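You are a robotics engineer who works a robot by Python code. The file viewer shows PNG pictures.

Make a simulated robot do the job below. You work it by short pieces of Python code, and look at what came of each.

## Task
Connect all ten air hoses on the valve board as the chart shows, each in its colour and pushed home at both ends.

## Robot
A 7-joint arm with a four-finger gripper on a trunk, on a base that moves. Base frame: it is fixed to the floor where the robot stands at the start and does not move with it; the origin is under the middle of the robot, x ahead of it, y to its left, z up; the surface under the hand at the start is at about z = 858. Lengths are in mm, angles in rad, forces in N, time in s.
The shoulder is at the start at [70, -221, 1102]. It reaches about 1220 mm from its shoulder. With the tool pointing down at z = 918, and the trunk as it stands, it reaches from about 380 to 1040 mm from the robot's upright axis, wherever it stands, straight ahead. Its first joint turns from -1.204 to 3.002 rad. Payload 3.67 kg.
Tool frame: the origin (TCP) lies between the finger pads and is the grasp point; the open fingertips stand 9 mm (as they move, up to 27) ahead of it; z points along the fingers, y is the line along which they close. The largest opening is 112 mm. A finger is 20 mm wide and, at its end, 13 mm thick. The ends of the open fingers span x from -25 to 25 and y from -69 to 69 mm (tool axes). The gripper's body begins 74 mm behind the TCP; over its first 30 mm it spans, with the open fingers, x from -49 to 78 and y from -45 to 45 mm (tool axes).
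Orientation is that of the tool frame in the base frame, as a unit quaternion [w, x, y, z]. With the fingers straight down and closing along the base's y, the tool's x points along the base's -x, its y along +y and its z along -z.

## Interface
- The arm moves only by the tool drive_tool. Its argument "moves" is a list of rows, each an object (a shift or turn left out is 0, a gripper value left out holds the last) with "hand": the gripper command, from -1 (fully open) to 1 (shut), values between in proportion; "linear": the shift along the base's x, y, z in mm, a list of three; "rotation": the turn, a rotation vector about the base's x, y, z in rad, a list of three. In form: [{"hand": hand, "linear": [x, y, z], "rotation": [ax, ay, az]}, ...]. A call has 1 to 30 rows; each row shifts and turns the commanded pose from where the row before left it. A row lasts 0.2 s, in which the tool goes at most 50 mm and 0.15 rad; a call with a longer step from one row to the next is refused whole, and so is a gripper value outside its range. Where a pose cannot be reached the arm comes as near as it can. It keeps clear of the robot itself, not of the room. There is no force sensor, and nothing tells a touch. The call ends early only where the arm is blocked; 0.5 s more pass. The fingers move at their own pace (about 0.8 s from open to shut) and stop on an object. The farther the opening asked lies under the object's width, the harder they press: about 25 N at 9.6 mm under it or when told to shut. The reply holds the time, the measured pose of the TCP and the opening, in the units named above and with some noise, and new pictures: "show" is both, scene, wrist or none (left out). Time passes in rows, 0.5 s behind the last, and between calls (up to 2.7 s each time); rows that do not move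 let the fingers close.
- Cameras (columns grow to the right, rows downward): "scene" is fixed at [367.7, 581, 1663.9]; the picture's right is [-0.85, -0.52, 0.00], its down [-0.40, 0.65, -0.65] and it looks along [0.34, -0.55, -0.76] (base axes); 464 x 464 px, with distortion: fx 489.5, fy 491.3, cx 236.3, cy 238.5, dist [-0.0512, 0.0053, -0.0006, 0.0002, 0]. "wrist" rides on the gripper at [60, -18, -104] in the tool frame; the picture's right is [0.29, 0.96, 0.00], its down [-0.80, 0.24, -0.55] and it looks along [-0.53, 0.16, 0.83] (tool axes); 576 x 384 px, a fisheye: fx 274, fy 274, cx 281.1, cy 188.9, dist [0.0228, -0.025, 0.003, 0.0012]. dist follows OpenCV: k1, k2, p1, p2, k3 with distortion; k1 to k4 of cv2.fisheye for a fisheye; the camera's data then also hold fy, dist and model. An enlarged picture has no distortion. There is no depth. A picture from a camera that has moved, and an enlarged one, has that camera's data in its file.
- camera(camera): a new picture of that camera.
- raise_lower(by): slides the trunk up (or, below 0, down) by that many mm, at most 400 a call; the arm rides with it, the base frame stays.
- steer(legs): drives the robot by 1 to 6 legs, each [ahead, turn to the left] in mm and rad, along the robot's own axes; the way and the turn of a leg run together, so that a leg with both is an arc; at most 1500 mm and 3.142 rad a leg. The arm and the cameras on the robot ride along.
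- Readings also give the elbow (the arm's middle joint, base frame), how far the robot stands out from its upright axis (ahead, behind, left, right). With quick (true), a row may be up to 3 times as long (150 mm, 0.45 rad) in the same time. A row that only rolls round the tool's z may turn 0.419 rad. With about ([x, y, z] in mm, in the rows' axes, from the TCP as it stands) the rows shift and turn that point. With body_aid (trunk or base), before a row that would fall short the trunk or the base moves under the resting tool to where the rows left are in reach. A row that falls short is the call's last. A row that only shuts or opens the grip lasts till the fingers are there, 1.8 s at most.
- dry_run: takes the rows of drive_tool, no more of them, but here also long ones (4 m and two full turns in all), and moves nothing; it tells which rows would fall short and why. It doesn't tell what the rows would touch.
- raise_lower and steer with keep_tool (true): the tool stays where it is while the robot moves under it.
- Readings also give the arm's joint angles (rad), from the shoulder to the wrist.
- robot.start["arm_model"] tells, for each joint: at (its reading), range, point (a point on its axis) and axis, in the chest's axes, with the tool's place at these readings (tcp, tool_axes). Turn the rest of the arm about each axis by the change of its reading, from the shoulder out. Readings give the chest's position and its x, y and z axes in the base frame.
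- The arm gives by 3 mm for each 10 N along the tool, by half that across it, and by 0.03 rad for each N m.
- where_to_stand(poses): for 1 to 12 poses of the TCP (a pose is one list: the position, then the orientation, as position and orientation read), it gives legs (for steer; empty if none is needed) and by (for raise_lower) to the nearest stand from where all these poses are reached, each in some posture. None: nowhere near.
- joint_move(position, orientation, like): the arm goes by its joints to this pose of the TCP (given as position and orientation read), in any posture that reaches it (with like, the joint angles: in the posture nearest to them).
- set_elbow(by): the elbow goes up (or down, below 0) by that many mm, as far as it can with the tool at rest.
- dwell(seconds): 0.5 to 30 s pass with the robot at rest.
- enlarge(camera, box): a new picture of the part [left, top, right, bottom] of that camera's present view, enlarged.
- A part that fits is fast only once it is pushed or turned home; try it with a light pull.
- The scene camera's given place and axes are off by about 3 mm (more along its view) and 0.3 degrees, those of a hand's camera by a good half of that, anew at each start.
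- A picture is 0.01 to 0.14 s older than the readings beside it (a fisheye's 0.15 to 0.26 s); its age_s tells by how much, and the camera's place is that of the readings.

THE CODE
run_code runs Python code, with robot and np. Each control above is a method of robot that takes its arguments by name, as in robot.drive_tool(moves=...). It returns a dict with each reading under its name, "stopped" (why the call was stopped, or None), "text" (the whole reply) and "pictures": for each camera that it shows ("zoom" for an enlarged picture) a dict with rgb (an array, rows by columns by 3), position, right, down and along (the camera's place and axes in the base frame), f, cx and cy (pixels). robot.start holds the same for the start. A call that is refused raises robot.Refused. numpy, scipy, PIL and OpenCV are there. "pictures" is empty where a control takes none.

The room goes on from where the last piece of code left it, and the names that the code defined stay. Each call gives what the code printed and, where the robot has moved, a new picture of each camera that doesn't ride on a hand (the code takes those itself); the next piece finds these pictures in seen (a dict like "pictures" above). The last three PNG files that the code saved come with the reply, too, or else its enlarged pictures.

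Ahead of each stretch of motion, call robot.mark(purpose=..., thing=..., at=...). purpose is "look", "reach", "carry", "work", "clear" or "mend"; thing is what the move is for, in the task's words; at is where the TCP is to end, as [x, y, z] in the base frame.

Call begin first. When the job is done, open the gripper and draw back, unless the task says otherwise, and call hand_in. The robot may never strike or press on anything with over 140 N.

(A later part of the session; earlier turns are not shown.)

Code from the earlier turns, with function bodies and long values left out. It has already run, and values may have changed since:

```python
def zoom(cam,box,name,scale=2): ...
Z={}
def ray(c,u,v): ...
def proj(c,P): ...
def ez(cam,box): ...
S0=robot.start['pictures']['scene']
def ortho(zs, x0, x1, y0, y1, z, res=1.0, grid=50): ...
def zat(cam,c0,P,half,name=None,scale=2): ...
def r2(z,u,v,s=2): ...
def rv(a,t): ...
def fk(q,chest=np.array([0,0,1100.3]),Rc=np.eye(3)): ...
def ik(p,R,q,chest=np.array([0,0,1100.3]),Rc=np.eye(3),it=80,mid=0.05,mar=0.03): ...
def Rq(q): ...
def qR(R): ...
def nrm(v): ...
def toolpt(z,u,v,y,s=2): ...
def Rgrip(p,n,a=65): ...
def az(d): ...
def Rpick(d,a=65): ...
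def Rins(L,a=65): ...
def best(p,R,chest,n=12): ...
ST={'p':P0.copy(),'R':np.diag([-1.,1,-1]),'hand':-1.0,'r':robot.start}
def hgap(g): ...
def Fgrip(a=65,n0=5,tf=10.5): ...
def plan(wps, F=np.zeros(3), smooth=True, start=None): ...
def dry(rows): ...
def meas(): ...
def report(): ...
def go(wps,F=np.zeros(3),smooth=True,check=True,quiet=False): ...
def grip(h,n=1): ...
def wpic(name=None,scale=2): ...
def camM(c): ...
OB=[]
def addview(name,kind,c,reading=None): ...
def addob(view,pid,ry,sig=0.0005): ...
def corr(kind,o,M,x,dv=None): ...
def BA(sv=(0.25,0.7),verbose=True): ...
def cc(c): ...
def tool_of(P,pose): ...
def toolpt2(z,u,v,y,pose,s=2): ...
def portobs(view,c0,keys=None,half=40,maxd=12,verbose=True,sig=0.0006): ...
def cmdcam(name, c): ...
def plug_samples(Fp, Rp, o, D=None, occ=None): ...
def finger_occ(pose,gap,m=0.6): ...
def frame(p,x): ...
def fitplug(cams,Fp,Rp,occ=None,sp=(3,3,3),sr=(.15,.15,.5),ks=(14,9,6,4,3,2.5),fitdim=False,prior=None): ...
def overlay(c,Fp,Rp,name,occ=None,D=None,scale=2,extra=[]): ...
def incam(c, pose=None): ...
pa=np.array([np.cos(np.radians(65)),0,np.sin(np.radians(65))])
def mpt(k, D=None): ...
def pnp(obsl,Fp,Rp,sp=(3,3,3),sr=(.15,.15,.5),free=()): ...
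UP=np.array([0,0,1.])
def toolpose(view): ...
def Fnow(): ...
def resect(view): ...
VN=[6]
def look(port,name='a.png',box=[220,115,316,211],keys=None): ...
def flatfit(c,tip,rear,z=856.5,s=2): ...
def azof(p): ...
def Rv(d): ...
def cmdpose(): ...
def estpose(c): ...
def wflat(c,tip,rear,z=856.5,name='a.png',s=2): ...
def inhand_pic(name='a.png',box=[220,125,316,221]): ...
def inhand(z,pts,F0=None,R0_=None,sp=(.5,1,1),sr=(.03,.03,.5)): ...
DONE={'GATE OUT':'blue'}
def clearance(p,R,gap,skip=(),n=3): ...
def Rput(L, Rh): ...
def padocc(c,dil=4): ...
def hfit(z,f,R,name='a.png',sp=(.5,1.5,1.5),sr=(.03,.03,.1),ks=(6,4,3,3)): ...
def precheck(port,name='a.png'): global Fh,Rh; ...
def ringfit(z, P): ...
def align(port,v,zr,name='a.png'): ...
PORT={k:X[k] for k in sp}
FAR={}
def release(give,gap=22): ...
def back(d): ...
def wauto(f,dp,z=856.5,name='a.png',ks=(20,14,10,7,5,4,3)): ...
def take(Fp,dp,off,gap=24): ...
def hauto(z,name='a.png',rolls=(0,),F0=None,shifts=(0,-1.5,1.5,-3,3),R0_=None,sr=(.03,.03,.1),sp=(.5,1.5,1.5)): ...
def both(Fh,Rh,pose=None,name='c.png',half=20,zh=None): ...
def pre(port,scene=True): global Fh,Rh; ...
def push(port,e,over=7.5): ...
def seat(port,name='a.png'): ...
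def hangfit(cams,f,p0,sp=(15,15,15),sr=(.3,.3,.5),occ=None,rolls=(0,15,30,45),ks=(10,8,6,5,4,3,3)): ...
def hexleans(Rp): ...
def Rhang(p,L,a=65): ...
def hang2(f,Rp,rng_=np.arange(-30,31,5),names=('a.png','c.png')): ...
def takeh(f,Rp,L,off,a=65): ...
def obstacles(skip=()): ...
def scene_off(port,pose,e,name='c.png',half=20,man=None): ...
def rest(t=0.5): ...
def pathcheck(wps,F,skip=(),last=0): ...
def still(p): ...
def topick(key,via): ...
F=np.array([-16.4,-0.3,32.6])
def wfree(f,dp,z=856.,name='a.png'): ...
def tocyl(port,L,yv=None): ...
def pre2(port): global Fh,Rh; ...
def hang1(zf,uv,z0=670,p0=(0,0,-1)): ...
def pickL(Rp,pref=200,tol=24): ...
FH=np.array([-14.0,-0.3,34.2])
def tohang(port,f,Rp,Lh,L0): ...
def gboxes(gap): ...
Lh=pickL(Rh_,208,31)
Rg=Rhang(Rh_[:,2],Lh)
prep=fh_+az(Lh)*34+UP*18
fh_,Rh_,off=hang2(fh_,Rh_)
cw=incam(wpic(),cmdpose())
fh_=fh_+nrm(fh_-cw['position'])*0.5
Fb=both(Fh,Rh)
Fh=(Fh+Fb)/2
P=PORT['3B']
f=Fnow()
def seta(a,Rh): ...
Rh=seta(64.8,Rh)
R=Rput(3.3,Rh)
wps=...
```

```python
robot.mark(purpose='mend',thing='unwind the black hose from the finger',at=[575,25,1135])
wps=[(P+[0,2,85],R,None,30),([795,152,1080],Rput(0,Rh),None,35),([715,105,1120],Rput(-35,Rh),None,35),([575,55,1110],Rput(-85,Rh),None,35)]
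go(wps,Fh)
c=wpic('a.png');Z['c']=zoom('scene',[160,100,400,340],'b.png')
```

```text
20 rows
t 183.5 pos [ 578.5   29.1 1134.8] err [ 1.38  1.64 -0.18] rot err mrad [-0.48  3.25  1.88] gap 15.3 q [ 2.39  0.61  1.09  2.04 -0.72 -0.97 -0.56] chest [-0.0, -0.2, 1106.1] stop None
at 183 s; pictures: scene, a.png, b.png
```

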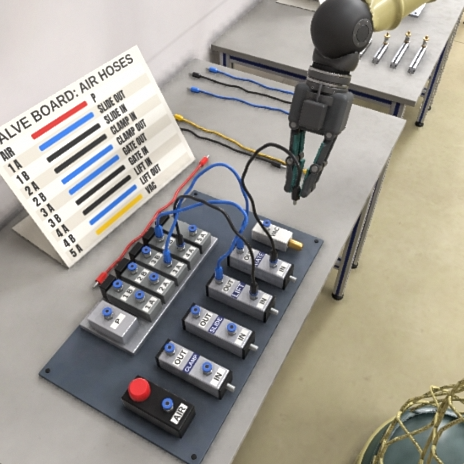

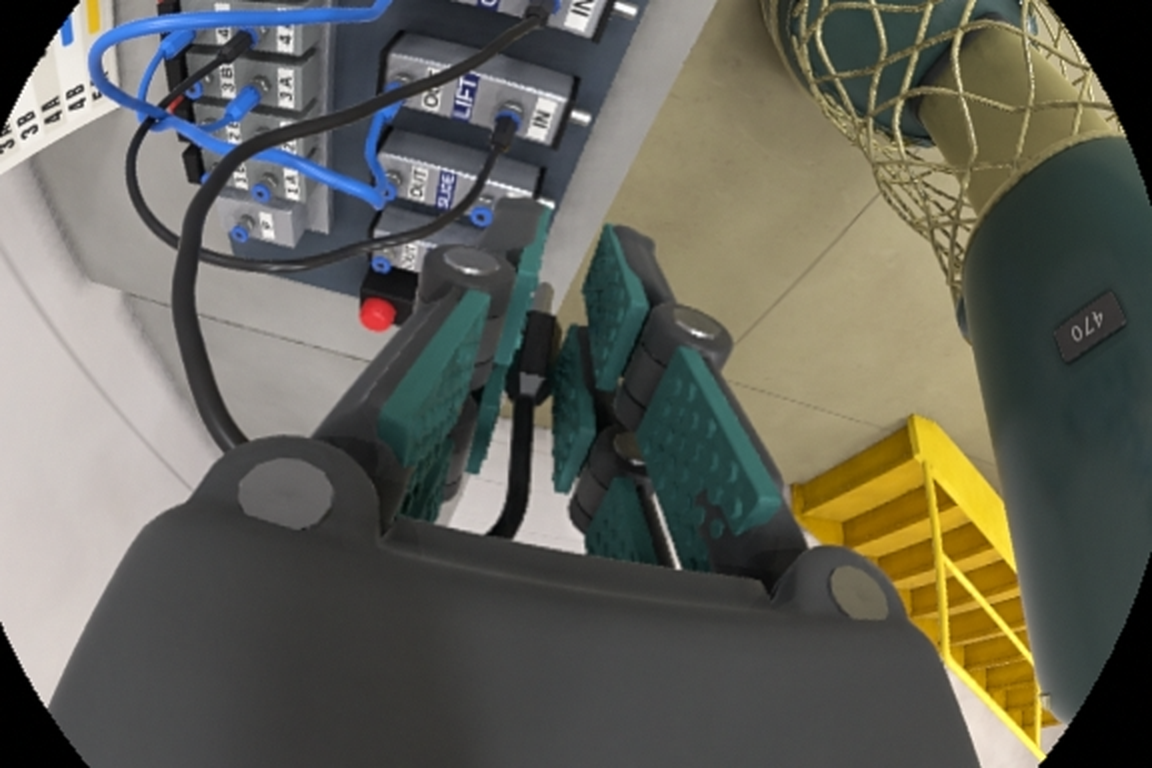

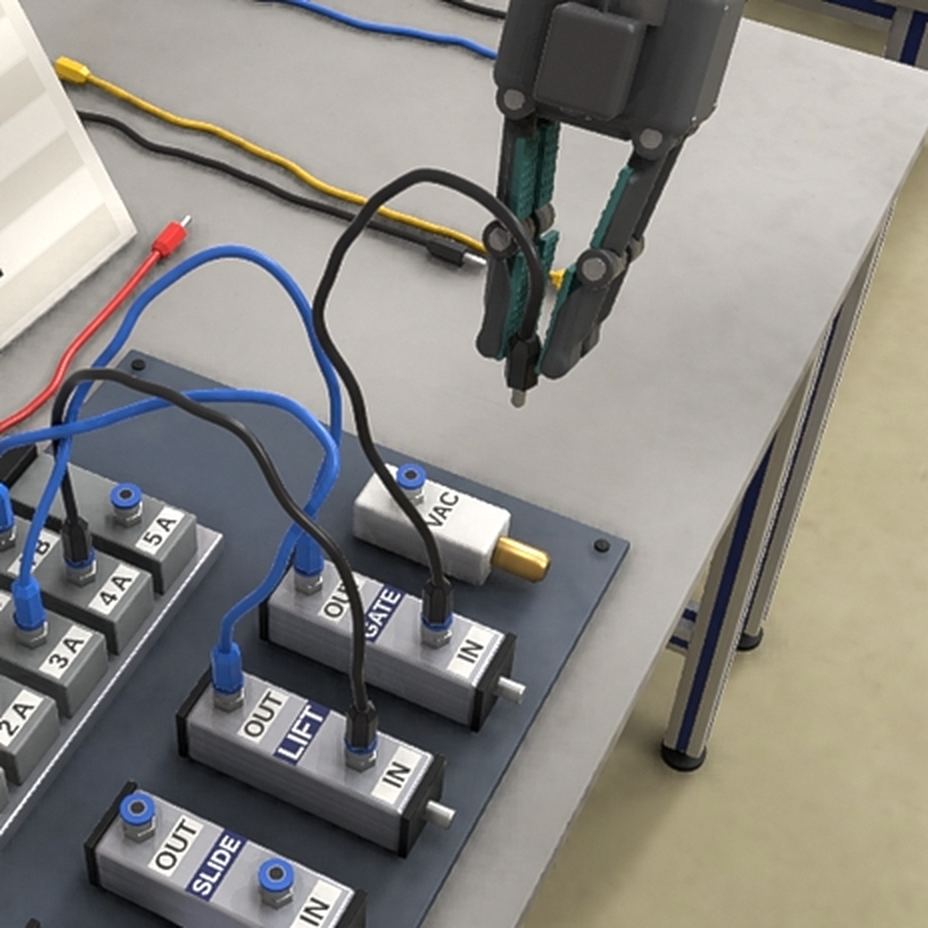

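```python
robot.mark(purpose='carry',thing='black hose to 3B',at=(P-R@Fh).tolist())
wps=[([605,-40,1105],Rput(-88,Rh),None,35),([690,-25,1120],Rput(-60,Rh),None,35),([765,75,1130],Rput(-15,Rh),None,35),([822,155,1085],R,None,35),(P+[3,4,95],R),(P+UP*23,None,None,25),still(P+UP*23)]
pathcheck(wps,Fh,['3B'])
go(wps,Fh)
e,ej,pose=pre2('3B')
Z['c']=zoom('scene',[100,130,300,330],'b.png')
```

```text
26 rows; [('4B plug', (20.4, 'tip', 26)), ('solenoid', (24.8, 'tip', 26)), ('2B', (32.7, 'tip', 24))] ; every row is in reach
26 rows
t 188.8 pos [859.7 157.4 968. ] err [ 0.49 -0.73 -0.03] rot err mrad [-1.56  3.98  0.12] gap 15.3 q [ 1.79 -0.11  1.16  0.69 -0.82 -1.82 -2.45] chest [0.2, 0.5, 1104.8] stop None
V28 ['P', '1B', '1A', '2B', 'CLAMP OUT', 'CLAMP IN']
edge Fh [-14.63  -0.18  35.08] a 63.4 side -0.2 50 37 [0.33 0.1  0.27]
wrist depth vs prior 0.8
ring [1.02 0.24] 27 [ 0.32 -0.39]
tip-port [ 0.42 -2.43  7.47]
off cmd [ 0.85 -2.34 -0.66]
scene shift px [ 1. -2.] score 11.0 vs 6.2 n 67 ring [2.1  1.58] 72 joint e [ 0.6  -2.43  7.66] scene resid [ 0.02  0.13 -0.06]
at 189 s; pictures: scene, a.png, c.png, b.png
```

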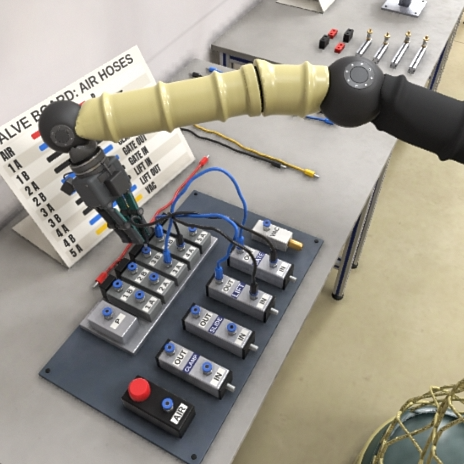

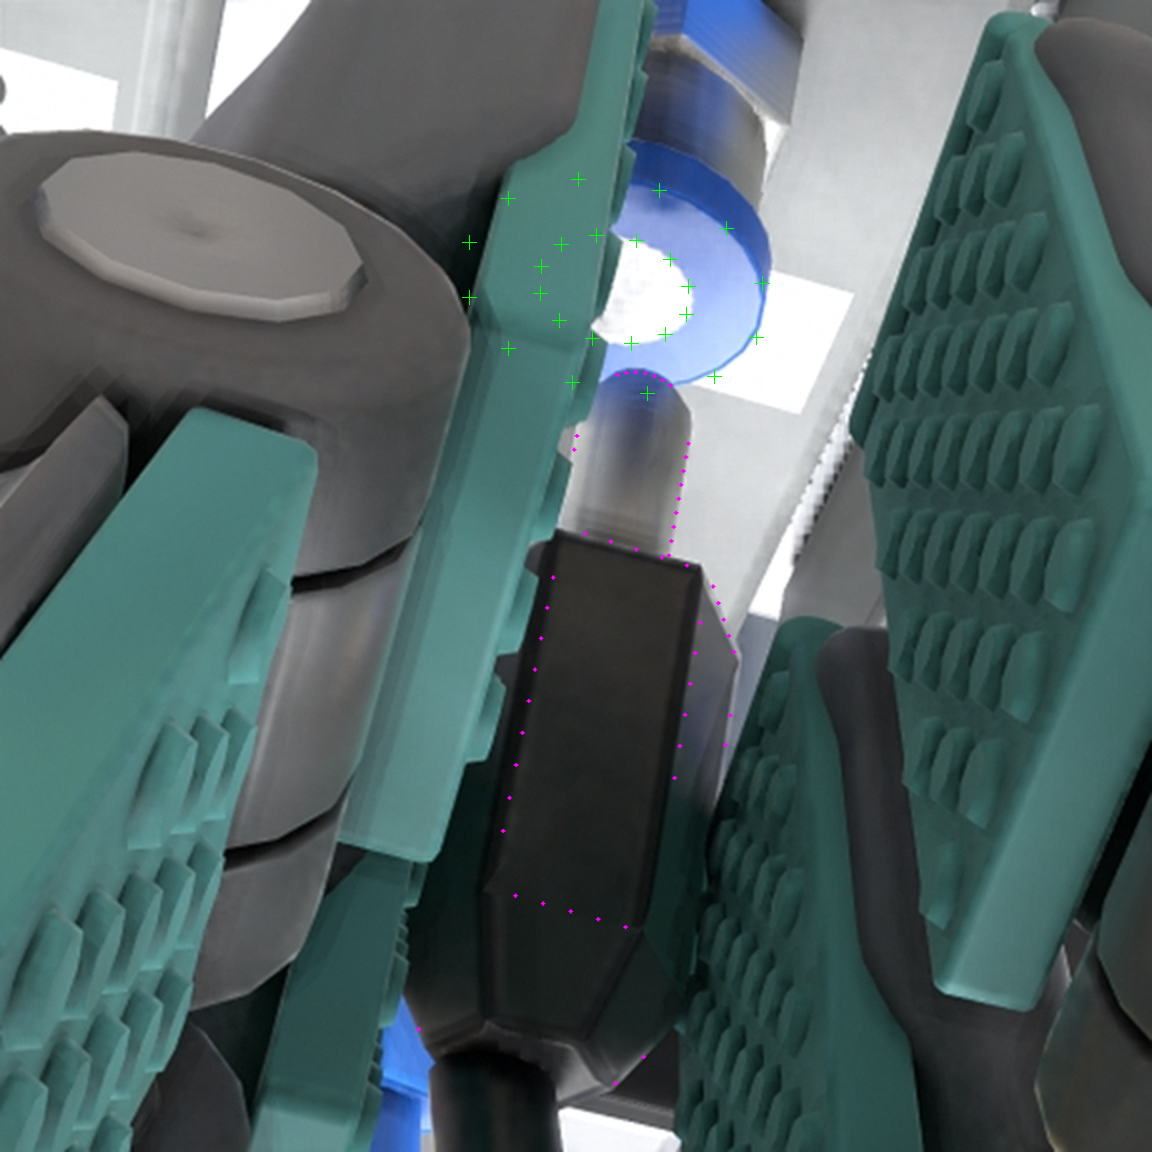

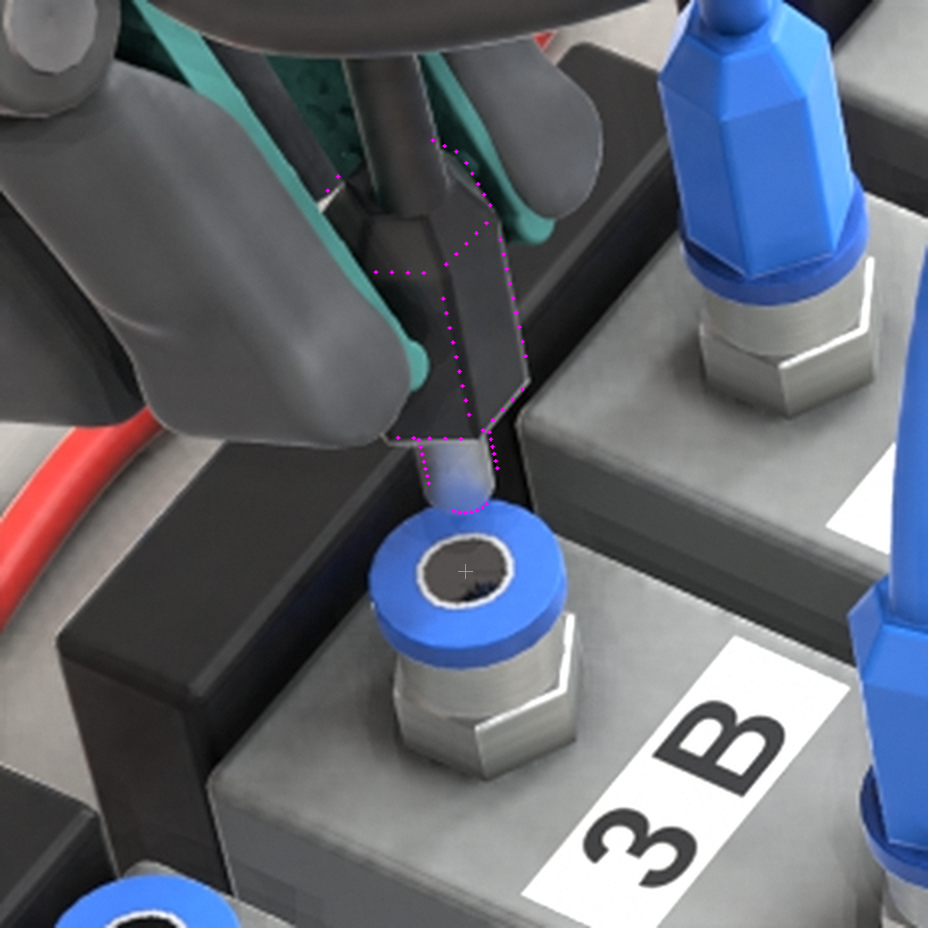

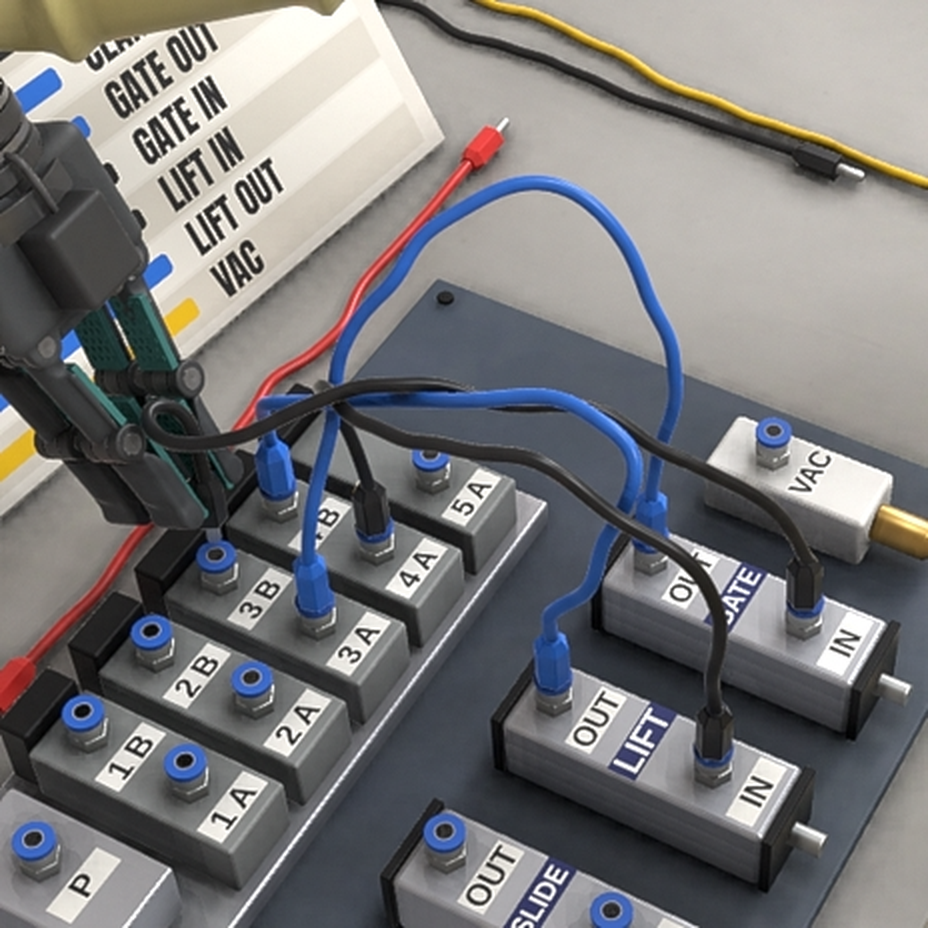

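```python
Fh=Fh+pose[1].T@(ej-e)
push('3B',ej);give=seat('3B')
zs=zat('scene',S0,PORT['3B']+UP*10,25,'c.png')
```

```text
11 rows
t 191.1 pos [858.2 159.2 946.2] err [-0.41 -1.36  8.05] rot err mrad [-1.31 10.29  2.09] gap 15.3 q [ 1.76 -0.12  1.14  0.67 -0.81 -1.81 -2.47] chest [-2.4, -1.1, 1104.0] stop None
edge Fh [-14.72  -0.19  34.94] a 65.0 side -0.2 52 30 [0.33 0.11 0.28]
give [ 1.51 -2.32  6.62] port in tool [-14.88  -0.23  34.7 ] gap by ray -0.31 Fh [-14.37  -0.2   34.49] true [-14.74  -0.19  34.98]
at 191 s; pictures: scene, a.png, c.png
```

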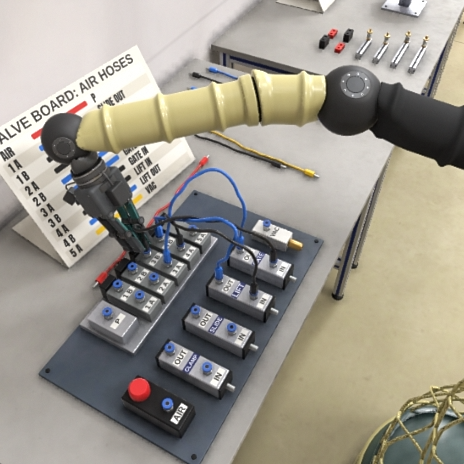

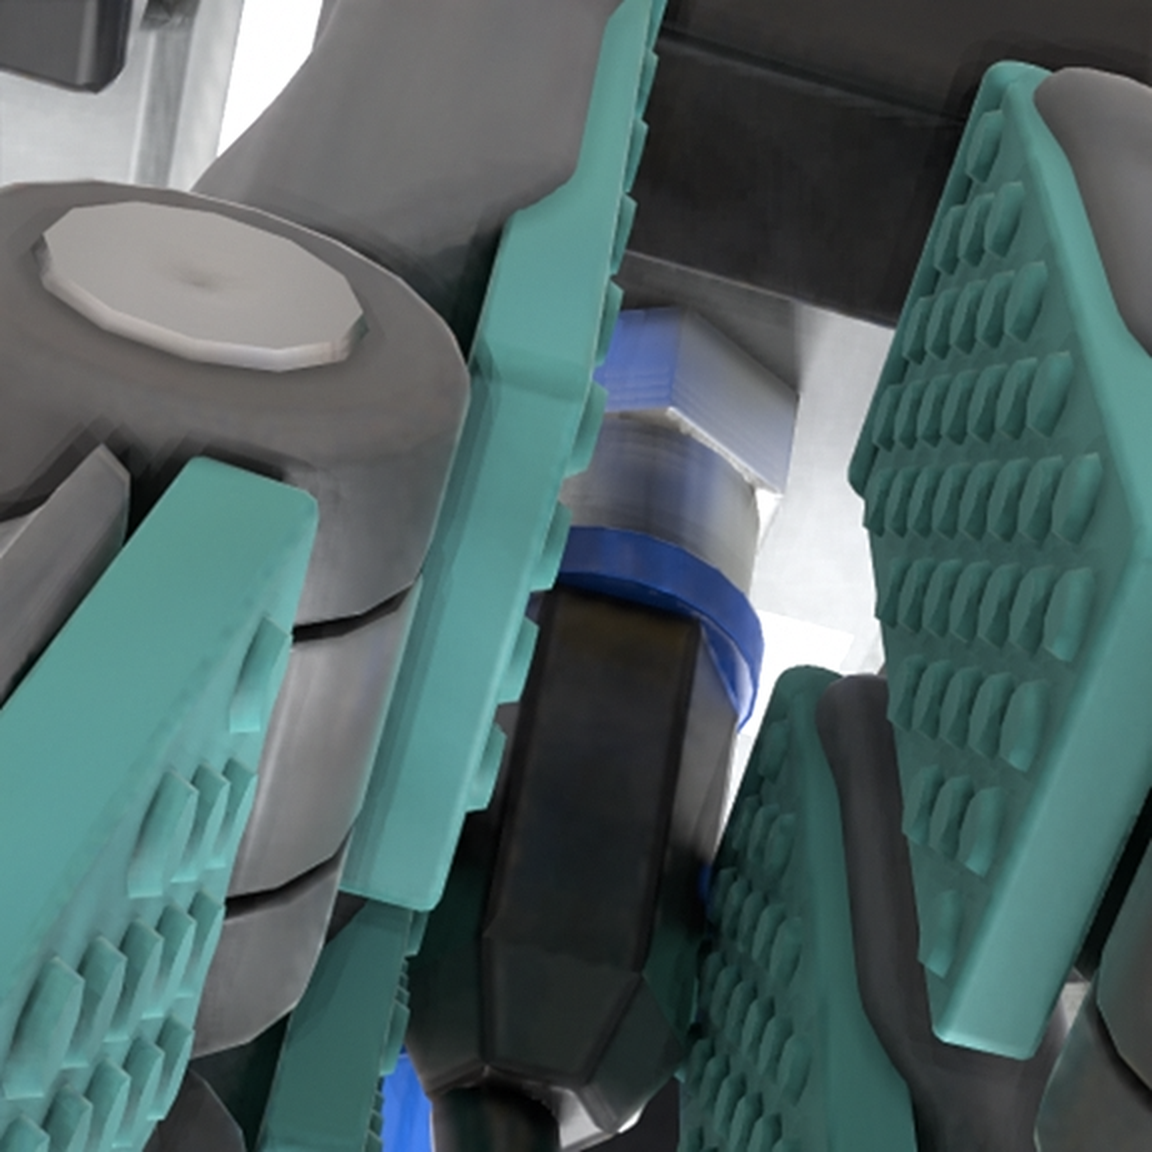

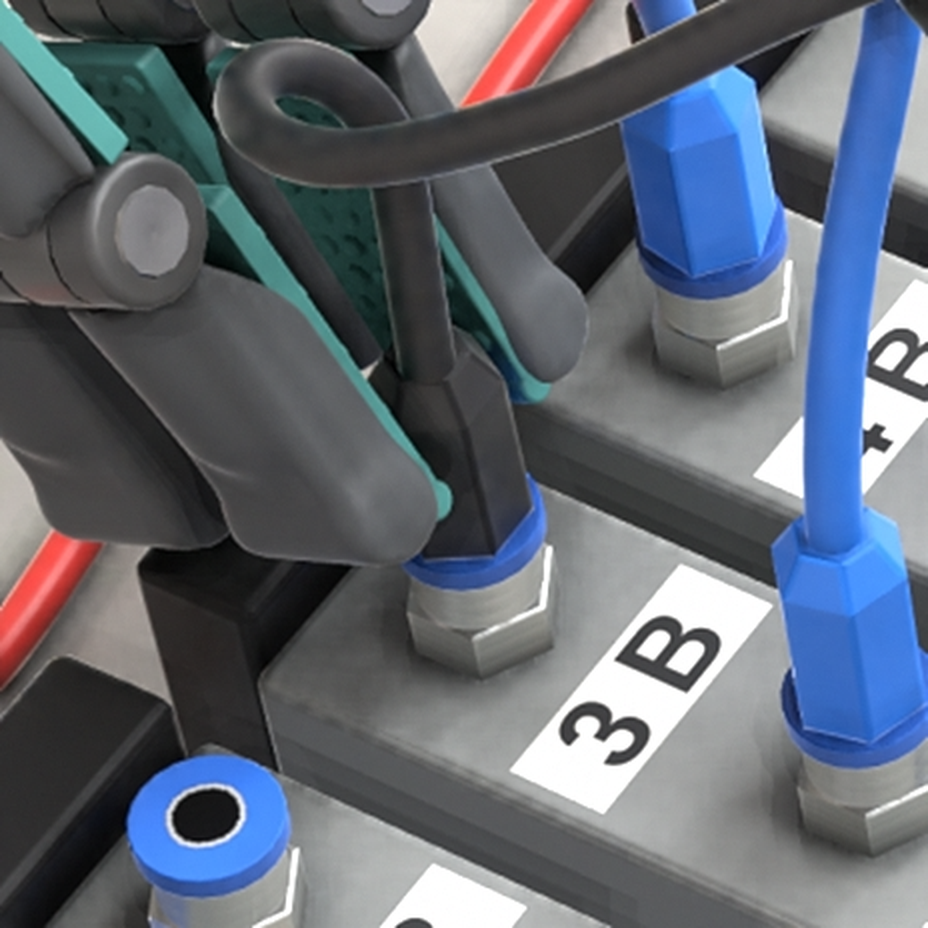

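```python
DONE['3B']='black'
robot.mark(purpose='clear',thing='black hose at 3B',at=(ST['p']-ST['R'][:,2]*50).tolist())
release(7.3,23)
Fh=F.copy();f,dp=FAR['yellow']
wps=topick('yellow',[(back(45)+[6,0,0],None,None,20),([880,110,1020],Rins(3,72),hgap(24)),([905,-200,1030],Rins(0,110))])
pathcheck(wps,F,['3B'])
robot.mark(purpose='reach',thing='yellow hose, far plug',at=(f-Rpick(dp)@F).tolist())
go(wps,F)
Fp,dp,off,f2=wfree(f,dp)
Z['c']=zoom('scene',[120,150,300,330],'c.png')
```

```text
t 192.3 pos [859.7 161.3 945.7] err [1.09 0.74 1.75] rot err mrad [ 0.95 -0.29  1.6 ] gap 22.8 q [ 1.77 -0.12  1.14  0.69 -0.82 -1.79 -2.46] chest [0.8, 0.3, 1104.0] stop None
26 rows; [('solenoid', (5.3, 'tip', 1)), ('2B', (14.3, 'tip', 1)), ('4B plug', (16.1, 'tip', 1))] ; every row is in reach
26 rows
t 197.8 pos [1069.8 -296.4  900.3] err [ 2.02 -0.33  0.66] rot err mrad [1.09 0.07 1.25] gap 22.8 q [ 1.77  0.68  1.01  1.41 -2.7  -0.61 -1.49] chest [0.3, 0.1, 1106.0] stop None
F [1096.57 -295.45  855.9 ] vs [ 1.18  0.98 -0.53] az -2.2998753440310415 94 83 in tool [-28.08  -1.96  43.47] pose off [ 1.22 -0.63  0.08]
free depth [1097.83 -295.63  854.27] 81
at 198 s; pictures: scene, b.png, a.png, c.png
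```

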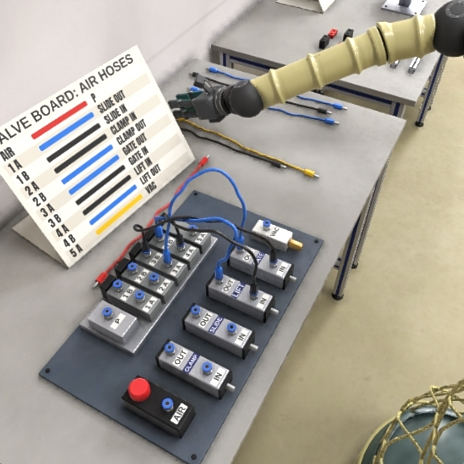

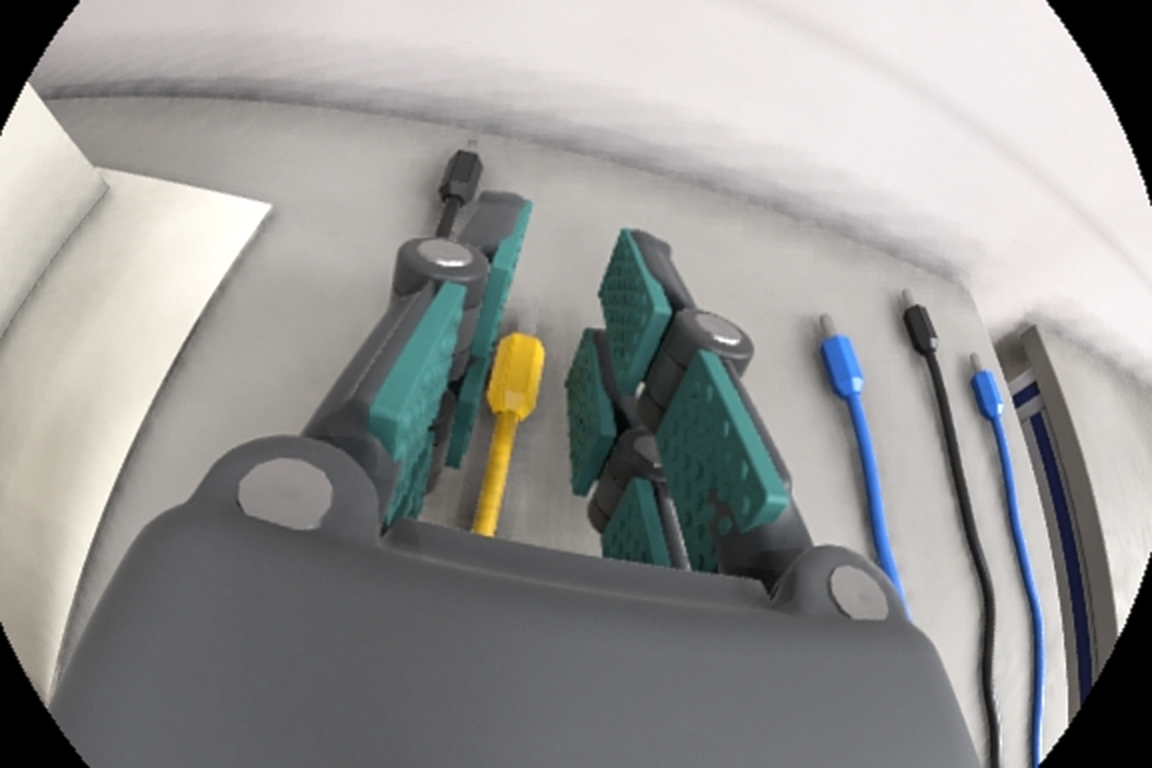

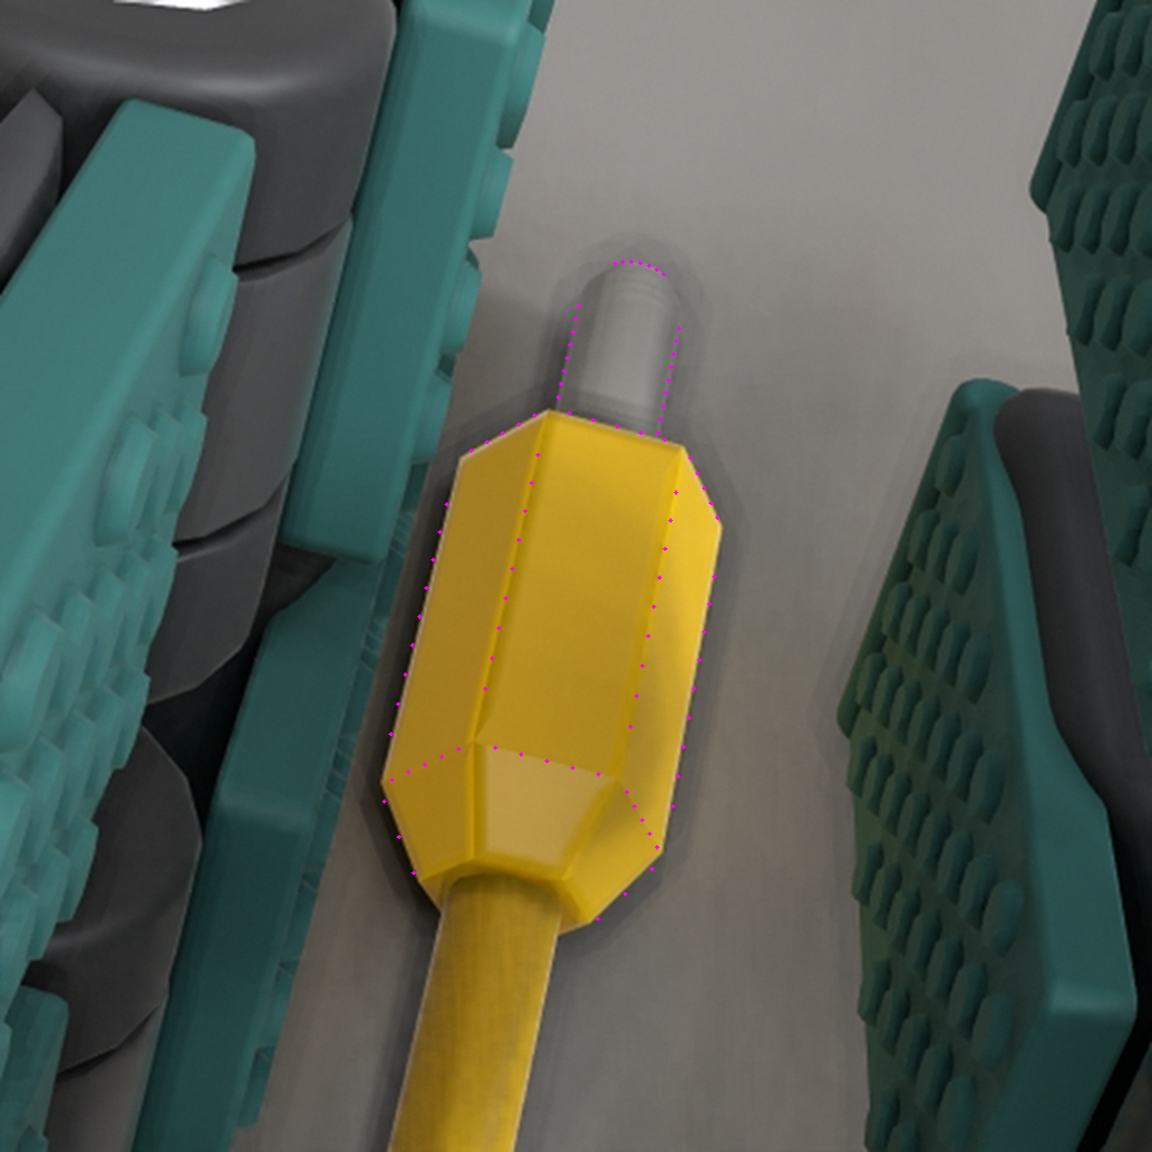

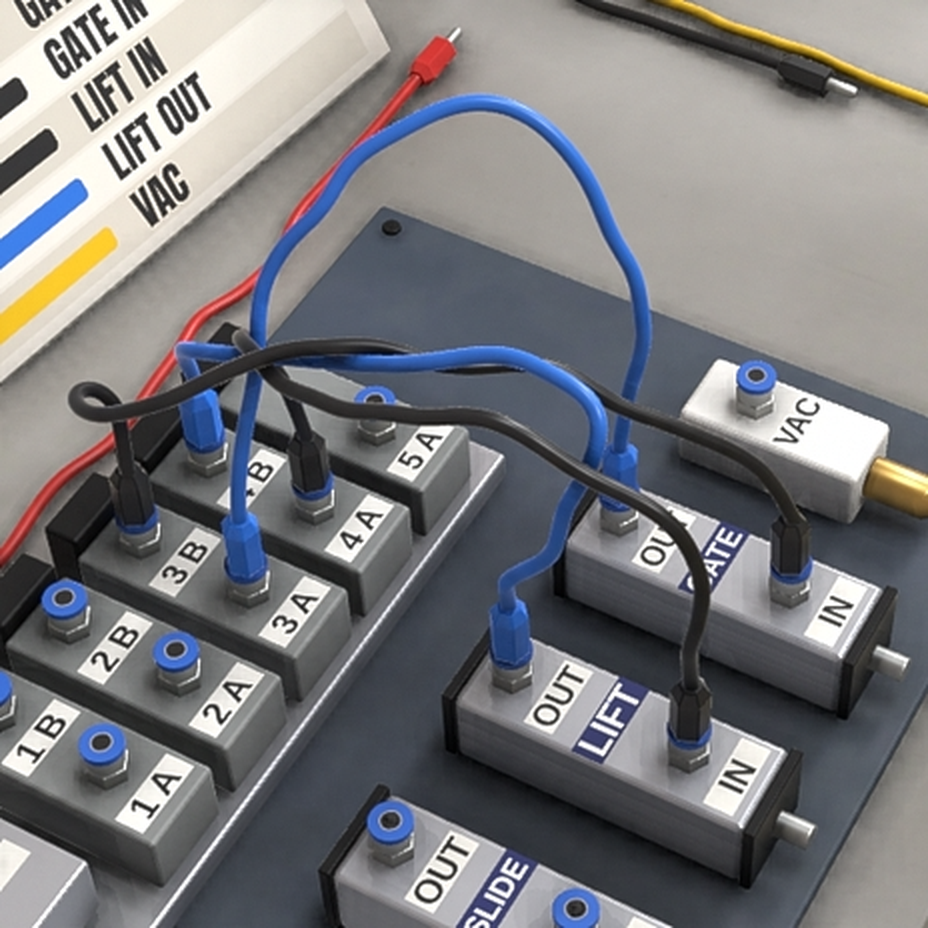

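```python
def take2(Fp,f2,dp,off):
    global Fh,Rh
    zh=take(Fp*.6+f2*.4,dp,off);f_,R_=hauto(zh,name=None)
    o=zh['position'];d=nrm(f_-o);Fh=o+d*((F-o)@d+0.5);Rh=frame(pa,R_[:,0]);print(Fh)
take2(Fp,f2,dp,off)
P=PORT['VAC'];R=Rput(-12,Rh);f=Fnow()
wps=[(f+[-10,-3,50],Rpick(dp,60),None,30),([950,-310,1100],Rins(0,100)),([740,-280,1185],Rins(0,72)),([580,-150,1170],Rput(0,Rh)),([570,-70,1060],Rput(-5,Rh)),([610,-48,985],R),(P+[-8,0,48],R,None,35),(P+UP*23,None,None,15),still(P+UP*23)]
pathcheck(wps,Fh,['VAC']);print(clearance(P-R@Fh,R,23,['VAC']))
robot.mark(purpose='carry',thing='yellow hose to VAC',at=(P-R@Fh).tolist())
go(wps,Fh)
e,ej,pose=pre2('VAC')
c=wpic('b.png')
```

```text
5 rows
t 199.3 pos [1075.5 -293.6  884.1] err [2.25 0.68 0.29] rot err mrad [2.01 0.04 3.47] gap 22.8 q [ 1.74  0.67  1.03  1.38 -2.72 -0.61 -1.48] chest [0.3, -0.6, 1107.6] stop None
t 199.9 pos [1073.6 -295.3  885.6] err [ 0.35 -1.02  1.79] rot err mrad [3.09 0.02 1.78] gap 15.3 q [ 1.74  0.67  1.03  1.39 -2.72 -0.61 -1.48] chest [0.1, -0.6, 1107.7] stop None
edge Fh [-16.64   0.21  33.06] a 65.2 side 2.0 76 59 [0.04 0.3  0.24]
[-16.61   0.2   33.  ]
35 rows; [] ; every row is in reach
[(('knuckle', 'GATE OUT plug'), 51.3), (('tip', 'GATE OUT'), 53.8), (('prox', 'GATE OUT plug'), 57.6)]
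35 rows
t 207.5 pos [700.7 -45.9 952.3] err [1.67 0.08 0.23] rot err mrad [ 3.74 -4.84 -2.96] gap 15.3 q [ 2.08  0.43  0.93  1.63 -0.69 -1.37 -2.1 ] chest [0.4, 0.6, 1105.3] stop None
V30 ['SLIDE OUT']
edge Fh [-15.99  -0.06  32.28] a 64.2 side 1.0 70 61 [0.05 0.31 0.25]
wrist depth vs prior -1.0
ring [-5.02  5.72] 12 [ 0.19 -0.26]
tip-port [1.85 0.21 8.78]
off cmd [ 1.2  -0.12  0.43]
scene shift px [-5.  6.] score 11.0 vs 4.5 n 68 ring [0.8  2.79] 71 joint e [1.97 0.29 8.78] scene resid [-0.22 -0.35  0.21]
at 210 s; pictures: scene, a.png, c.png, b.png
```

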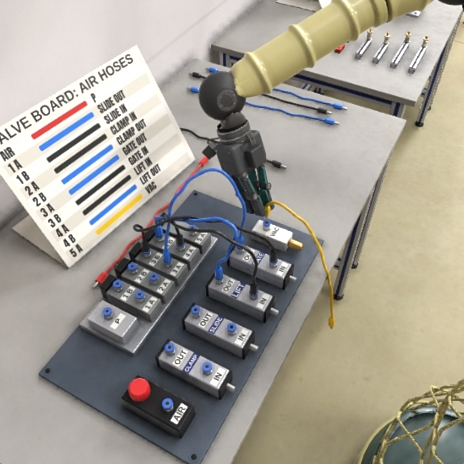

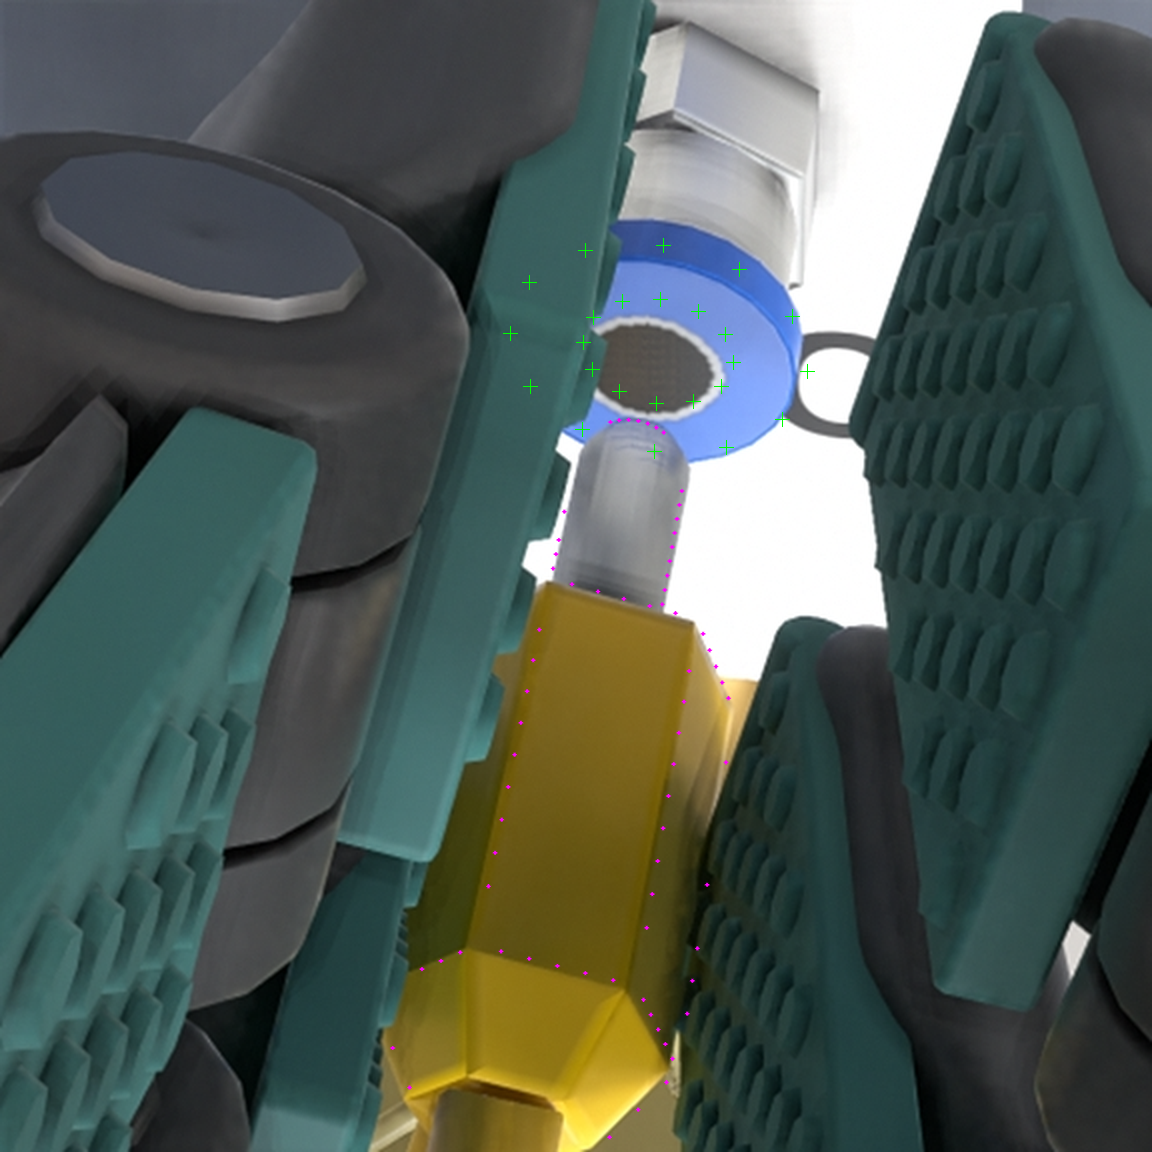

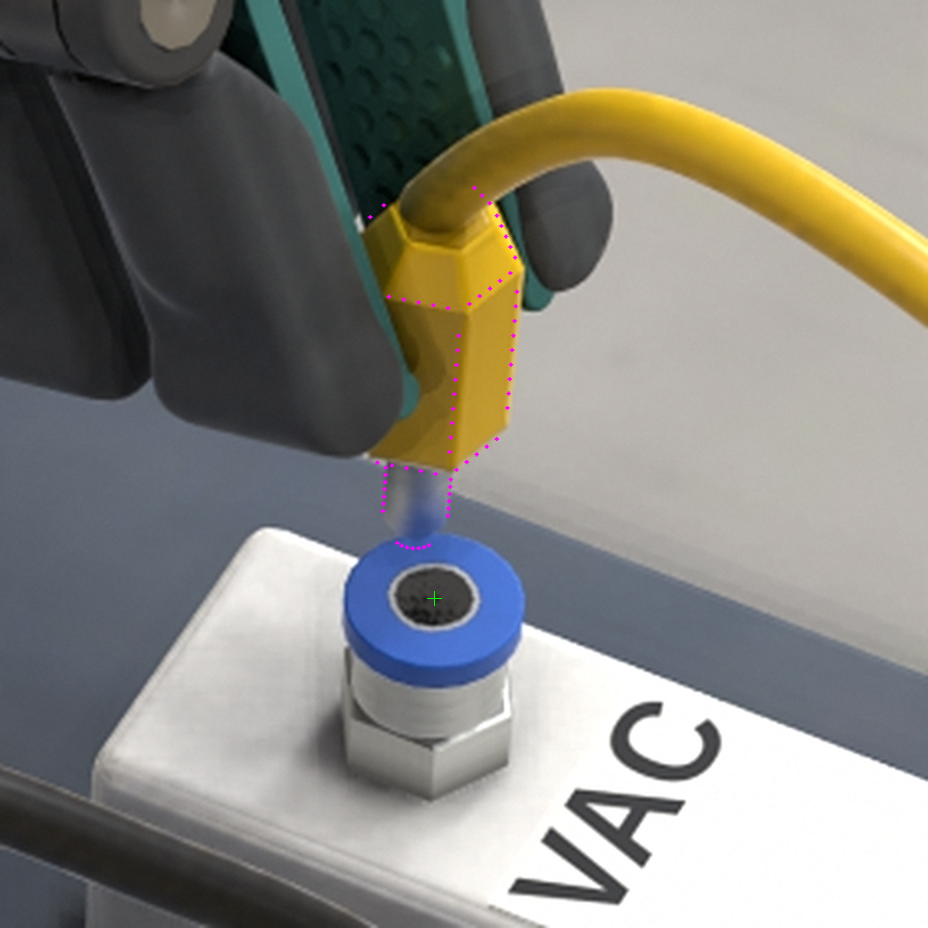

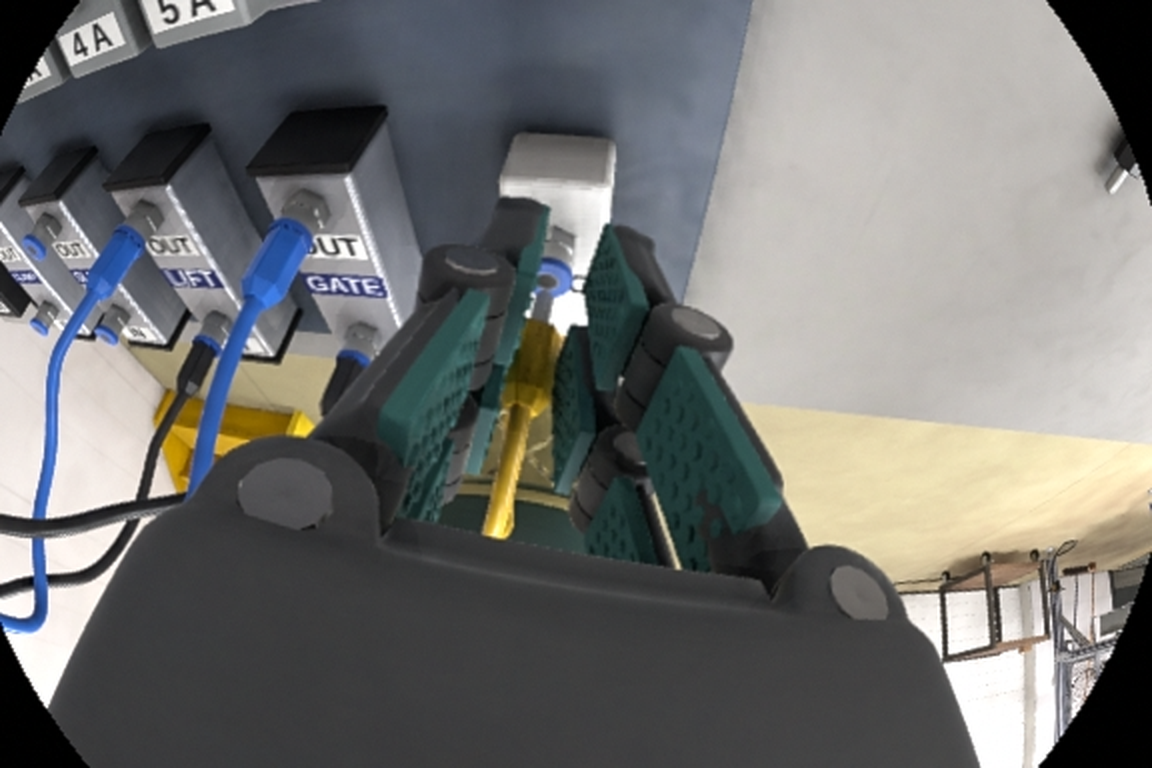

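```python
_ringfit=ringfit
def ringfit(z,P):
    b=None
    for du,dv in[(0,0),(6,6),(-6,6),(6,-6),(-6,-6)]:
        o,d=ray(z,*(proj(z,P)[0]+[du,dv]));r_=_ringfit(z,o+d*((P-o)@d))
        if b is None or r_[1]>b[1]+2: b=r_
    return b
def pre2(port):
    global Fh,Rh
    VN[0]+=1;v='V%d'%VN[0];c=wpic();addview(v,'w',c,meas());portobs(v,c,keys=[k for k in PORT if k!=port and k not in DONE],half=48,verbose=False)
    print(v,[o[1] for o in OB if o[0]==v])
    p,R=resect(v);zr=ez('wrist',[220,112,316,208]);z=incam(zr)
    f,R_=hfit(z,Fh,Rh,None,ks=(10,7,5,4,3),sr=(.015,.04,.1));f,R_=hfit(z,f,R_,None,sr=(.01,.04,.1));o=z['position'];d=nrm(f-o);print('wrist depth vs prior',round(float((f-Fh)@d),1))
    Fh=o+d*(((Fh+f)/2-o)@d);ax=Rh[:,2].copy();ax[1]=R_[1,2];Rh=frame(ax,R_[:,0])
    e,pose=align(port,v,zr);print('off cmd',pose[0]-ST['p'],'axis',pose[1]@Rh[:,2])
    ej=scene_off(port,pose,e);return e,ej,pose
e,ej,pose=pre2('VAC')
```

```text
V31 ['SLIDE OUT']
edge Fh [-15.92  -0.08  32.07] a 64.4 side 1.0 70 60 [0.05 0.31 0.24]
edge Fh [-15.92  -0.07  32.15] a 64.3 side 0.9 70 59 [0.05 0.3  0.23]
wrist depth vs prior -0.6
ring [-5.43  8.47] 35 [-0.06 -0.35]
tip-port [ 2.93 -0.6   8.46]
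off cmd [ 2.08 -0.7  -0.09] axis [-0.   -0.01 -1.  ]
scene shift px [ 4. 11.] score 10.7 vs 4.6 n 68 ring [0.87 2.83] 75 joint e [ 2.4  -0.51  7.95] scene resid [-0.06 -0.13  0.09]
at 210 s; pictures: a.png, c.png
```

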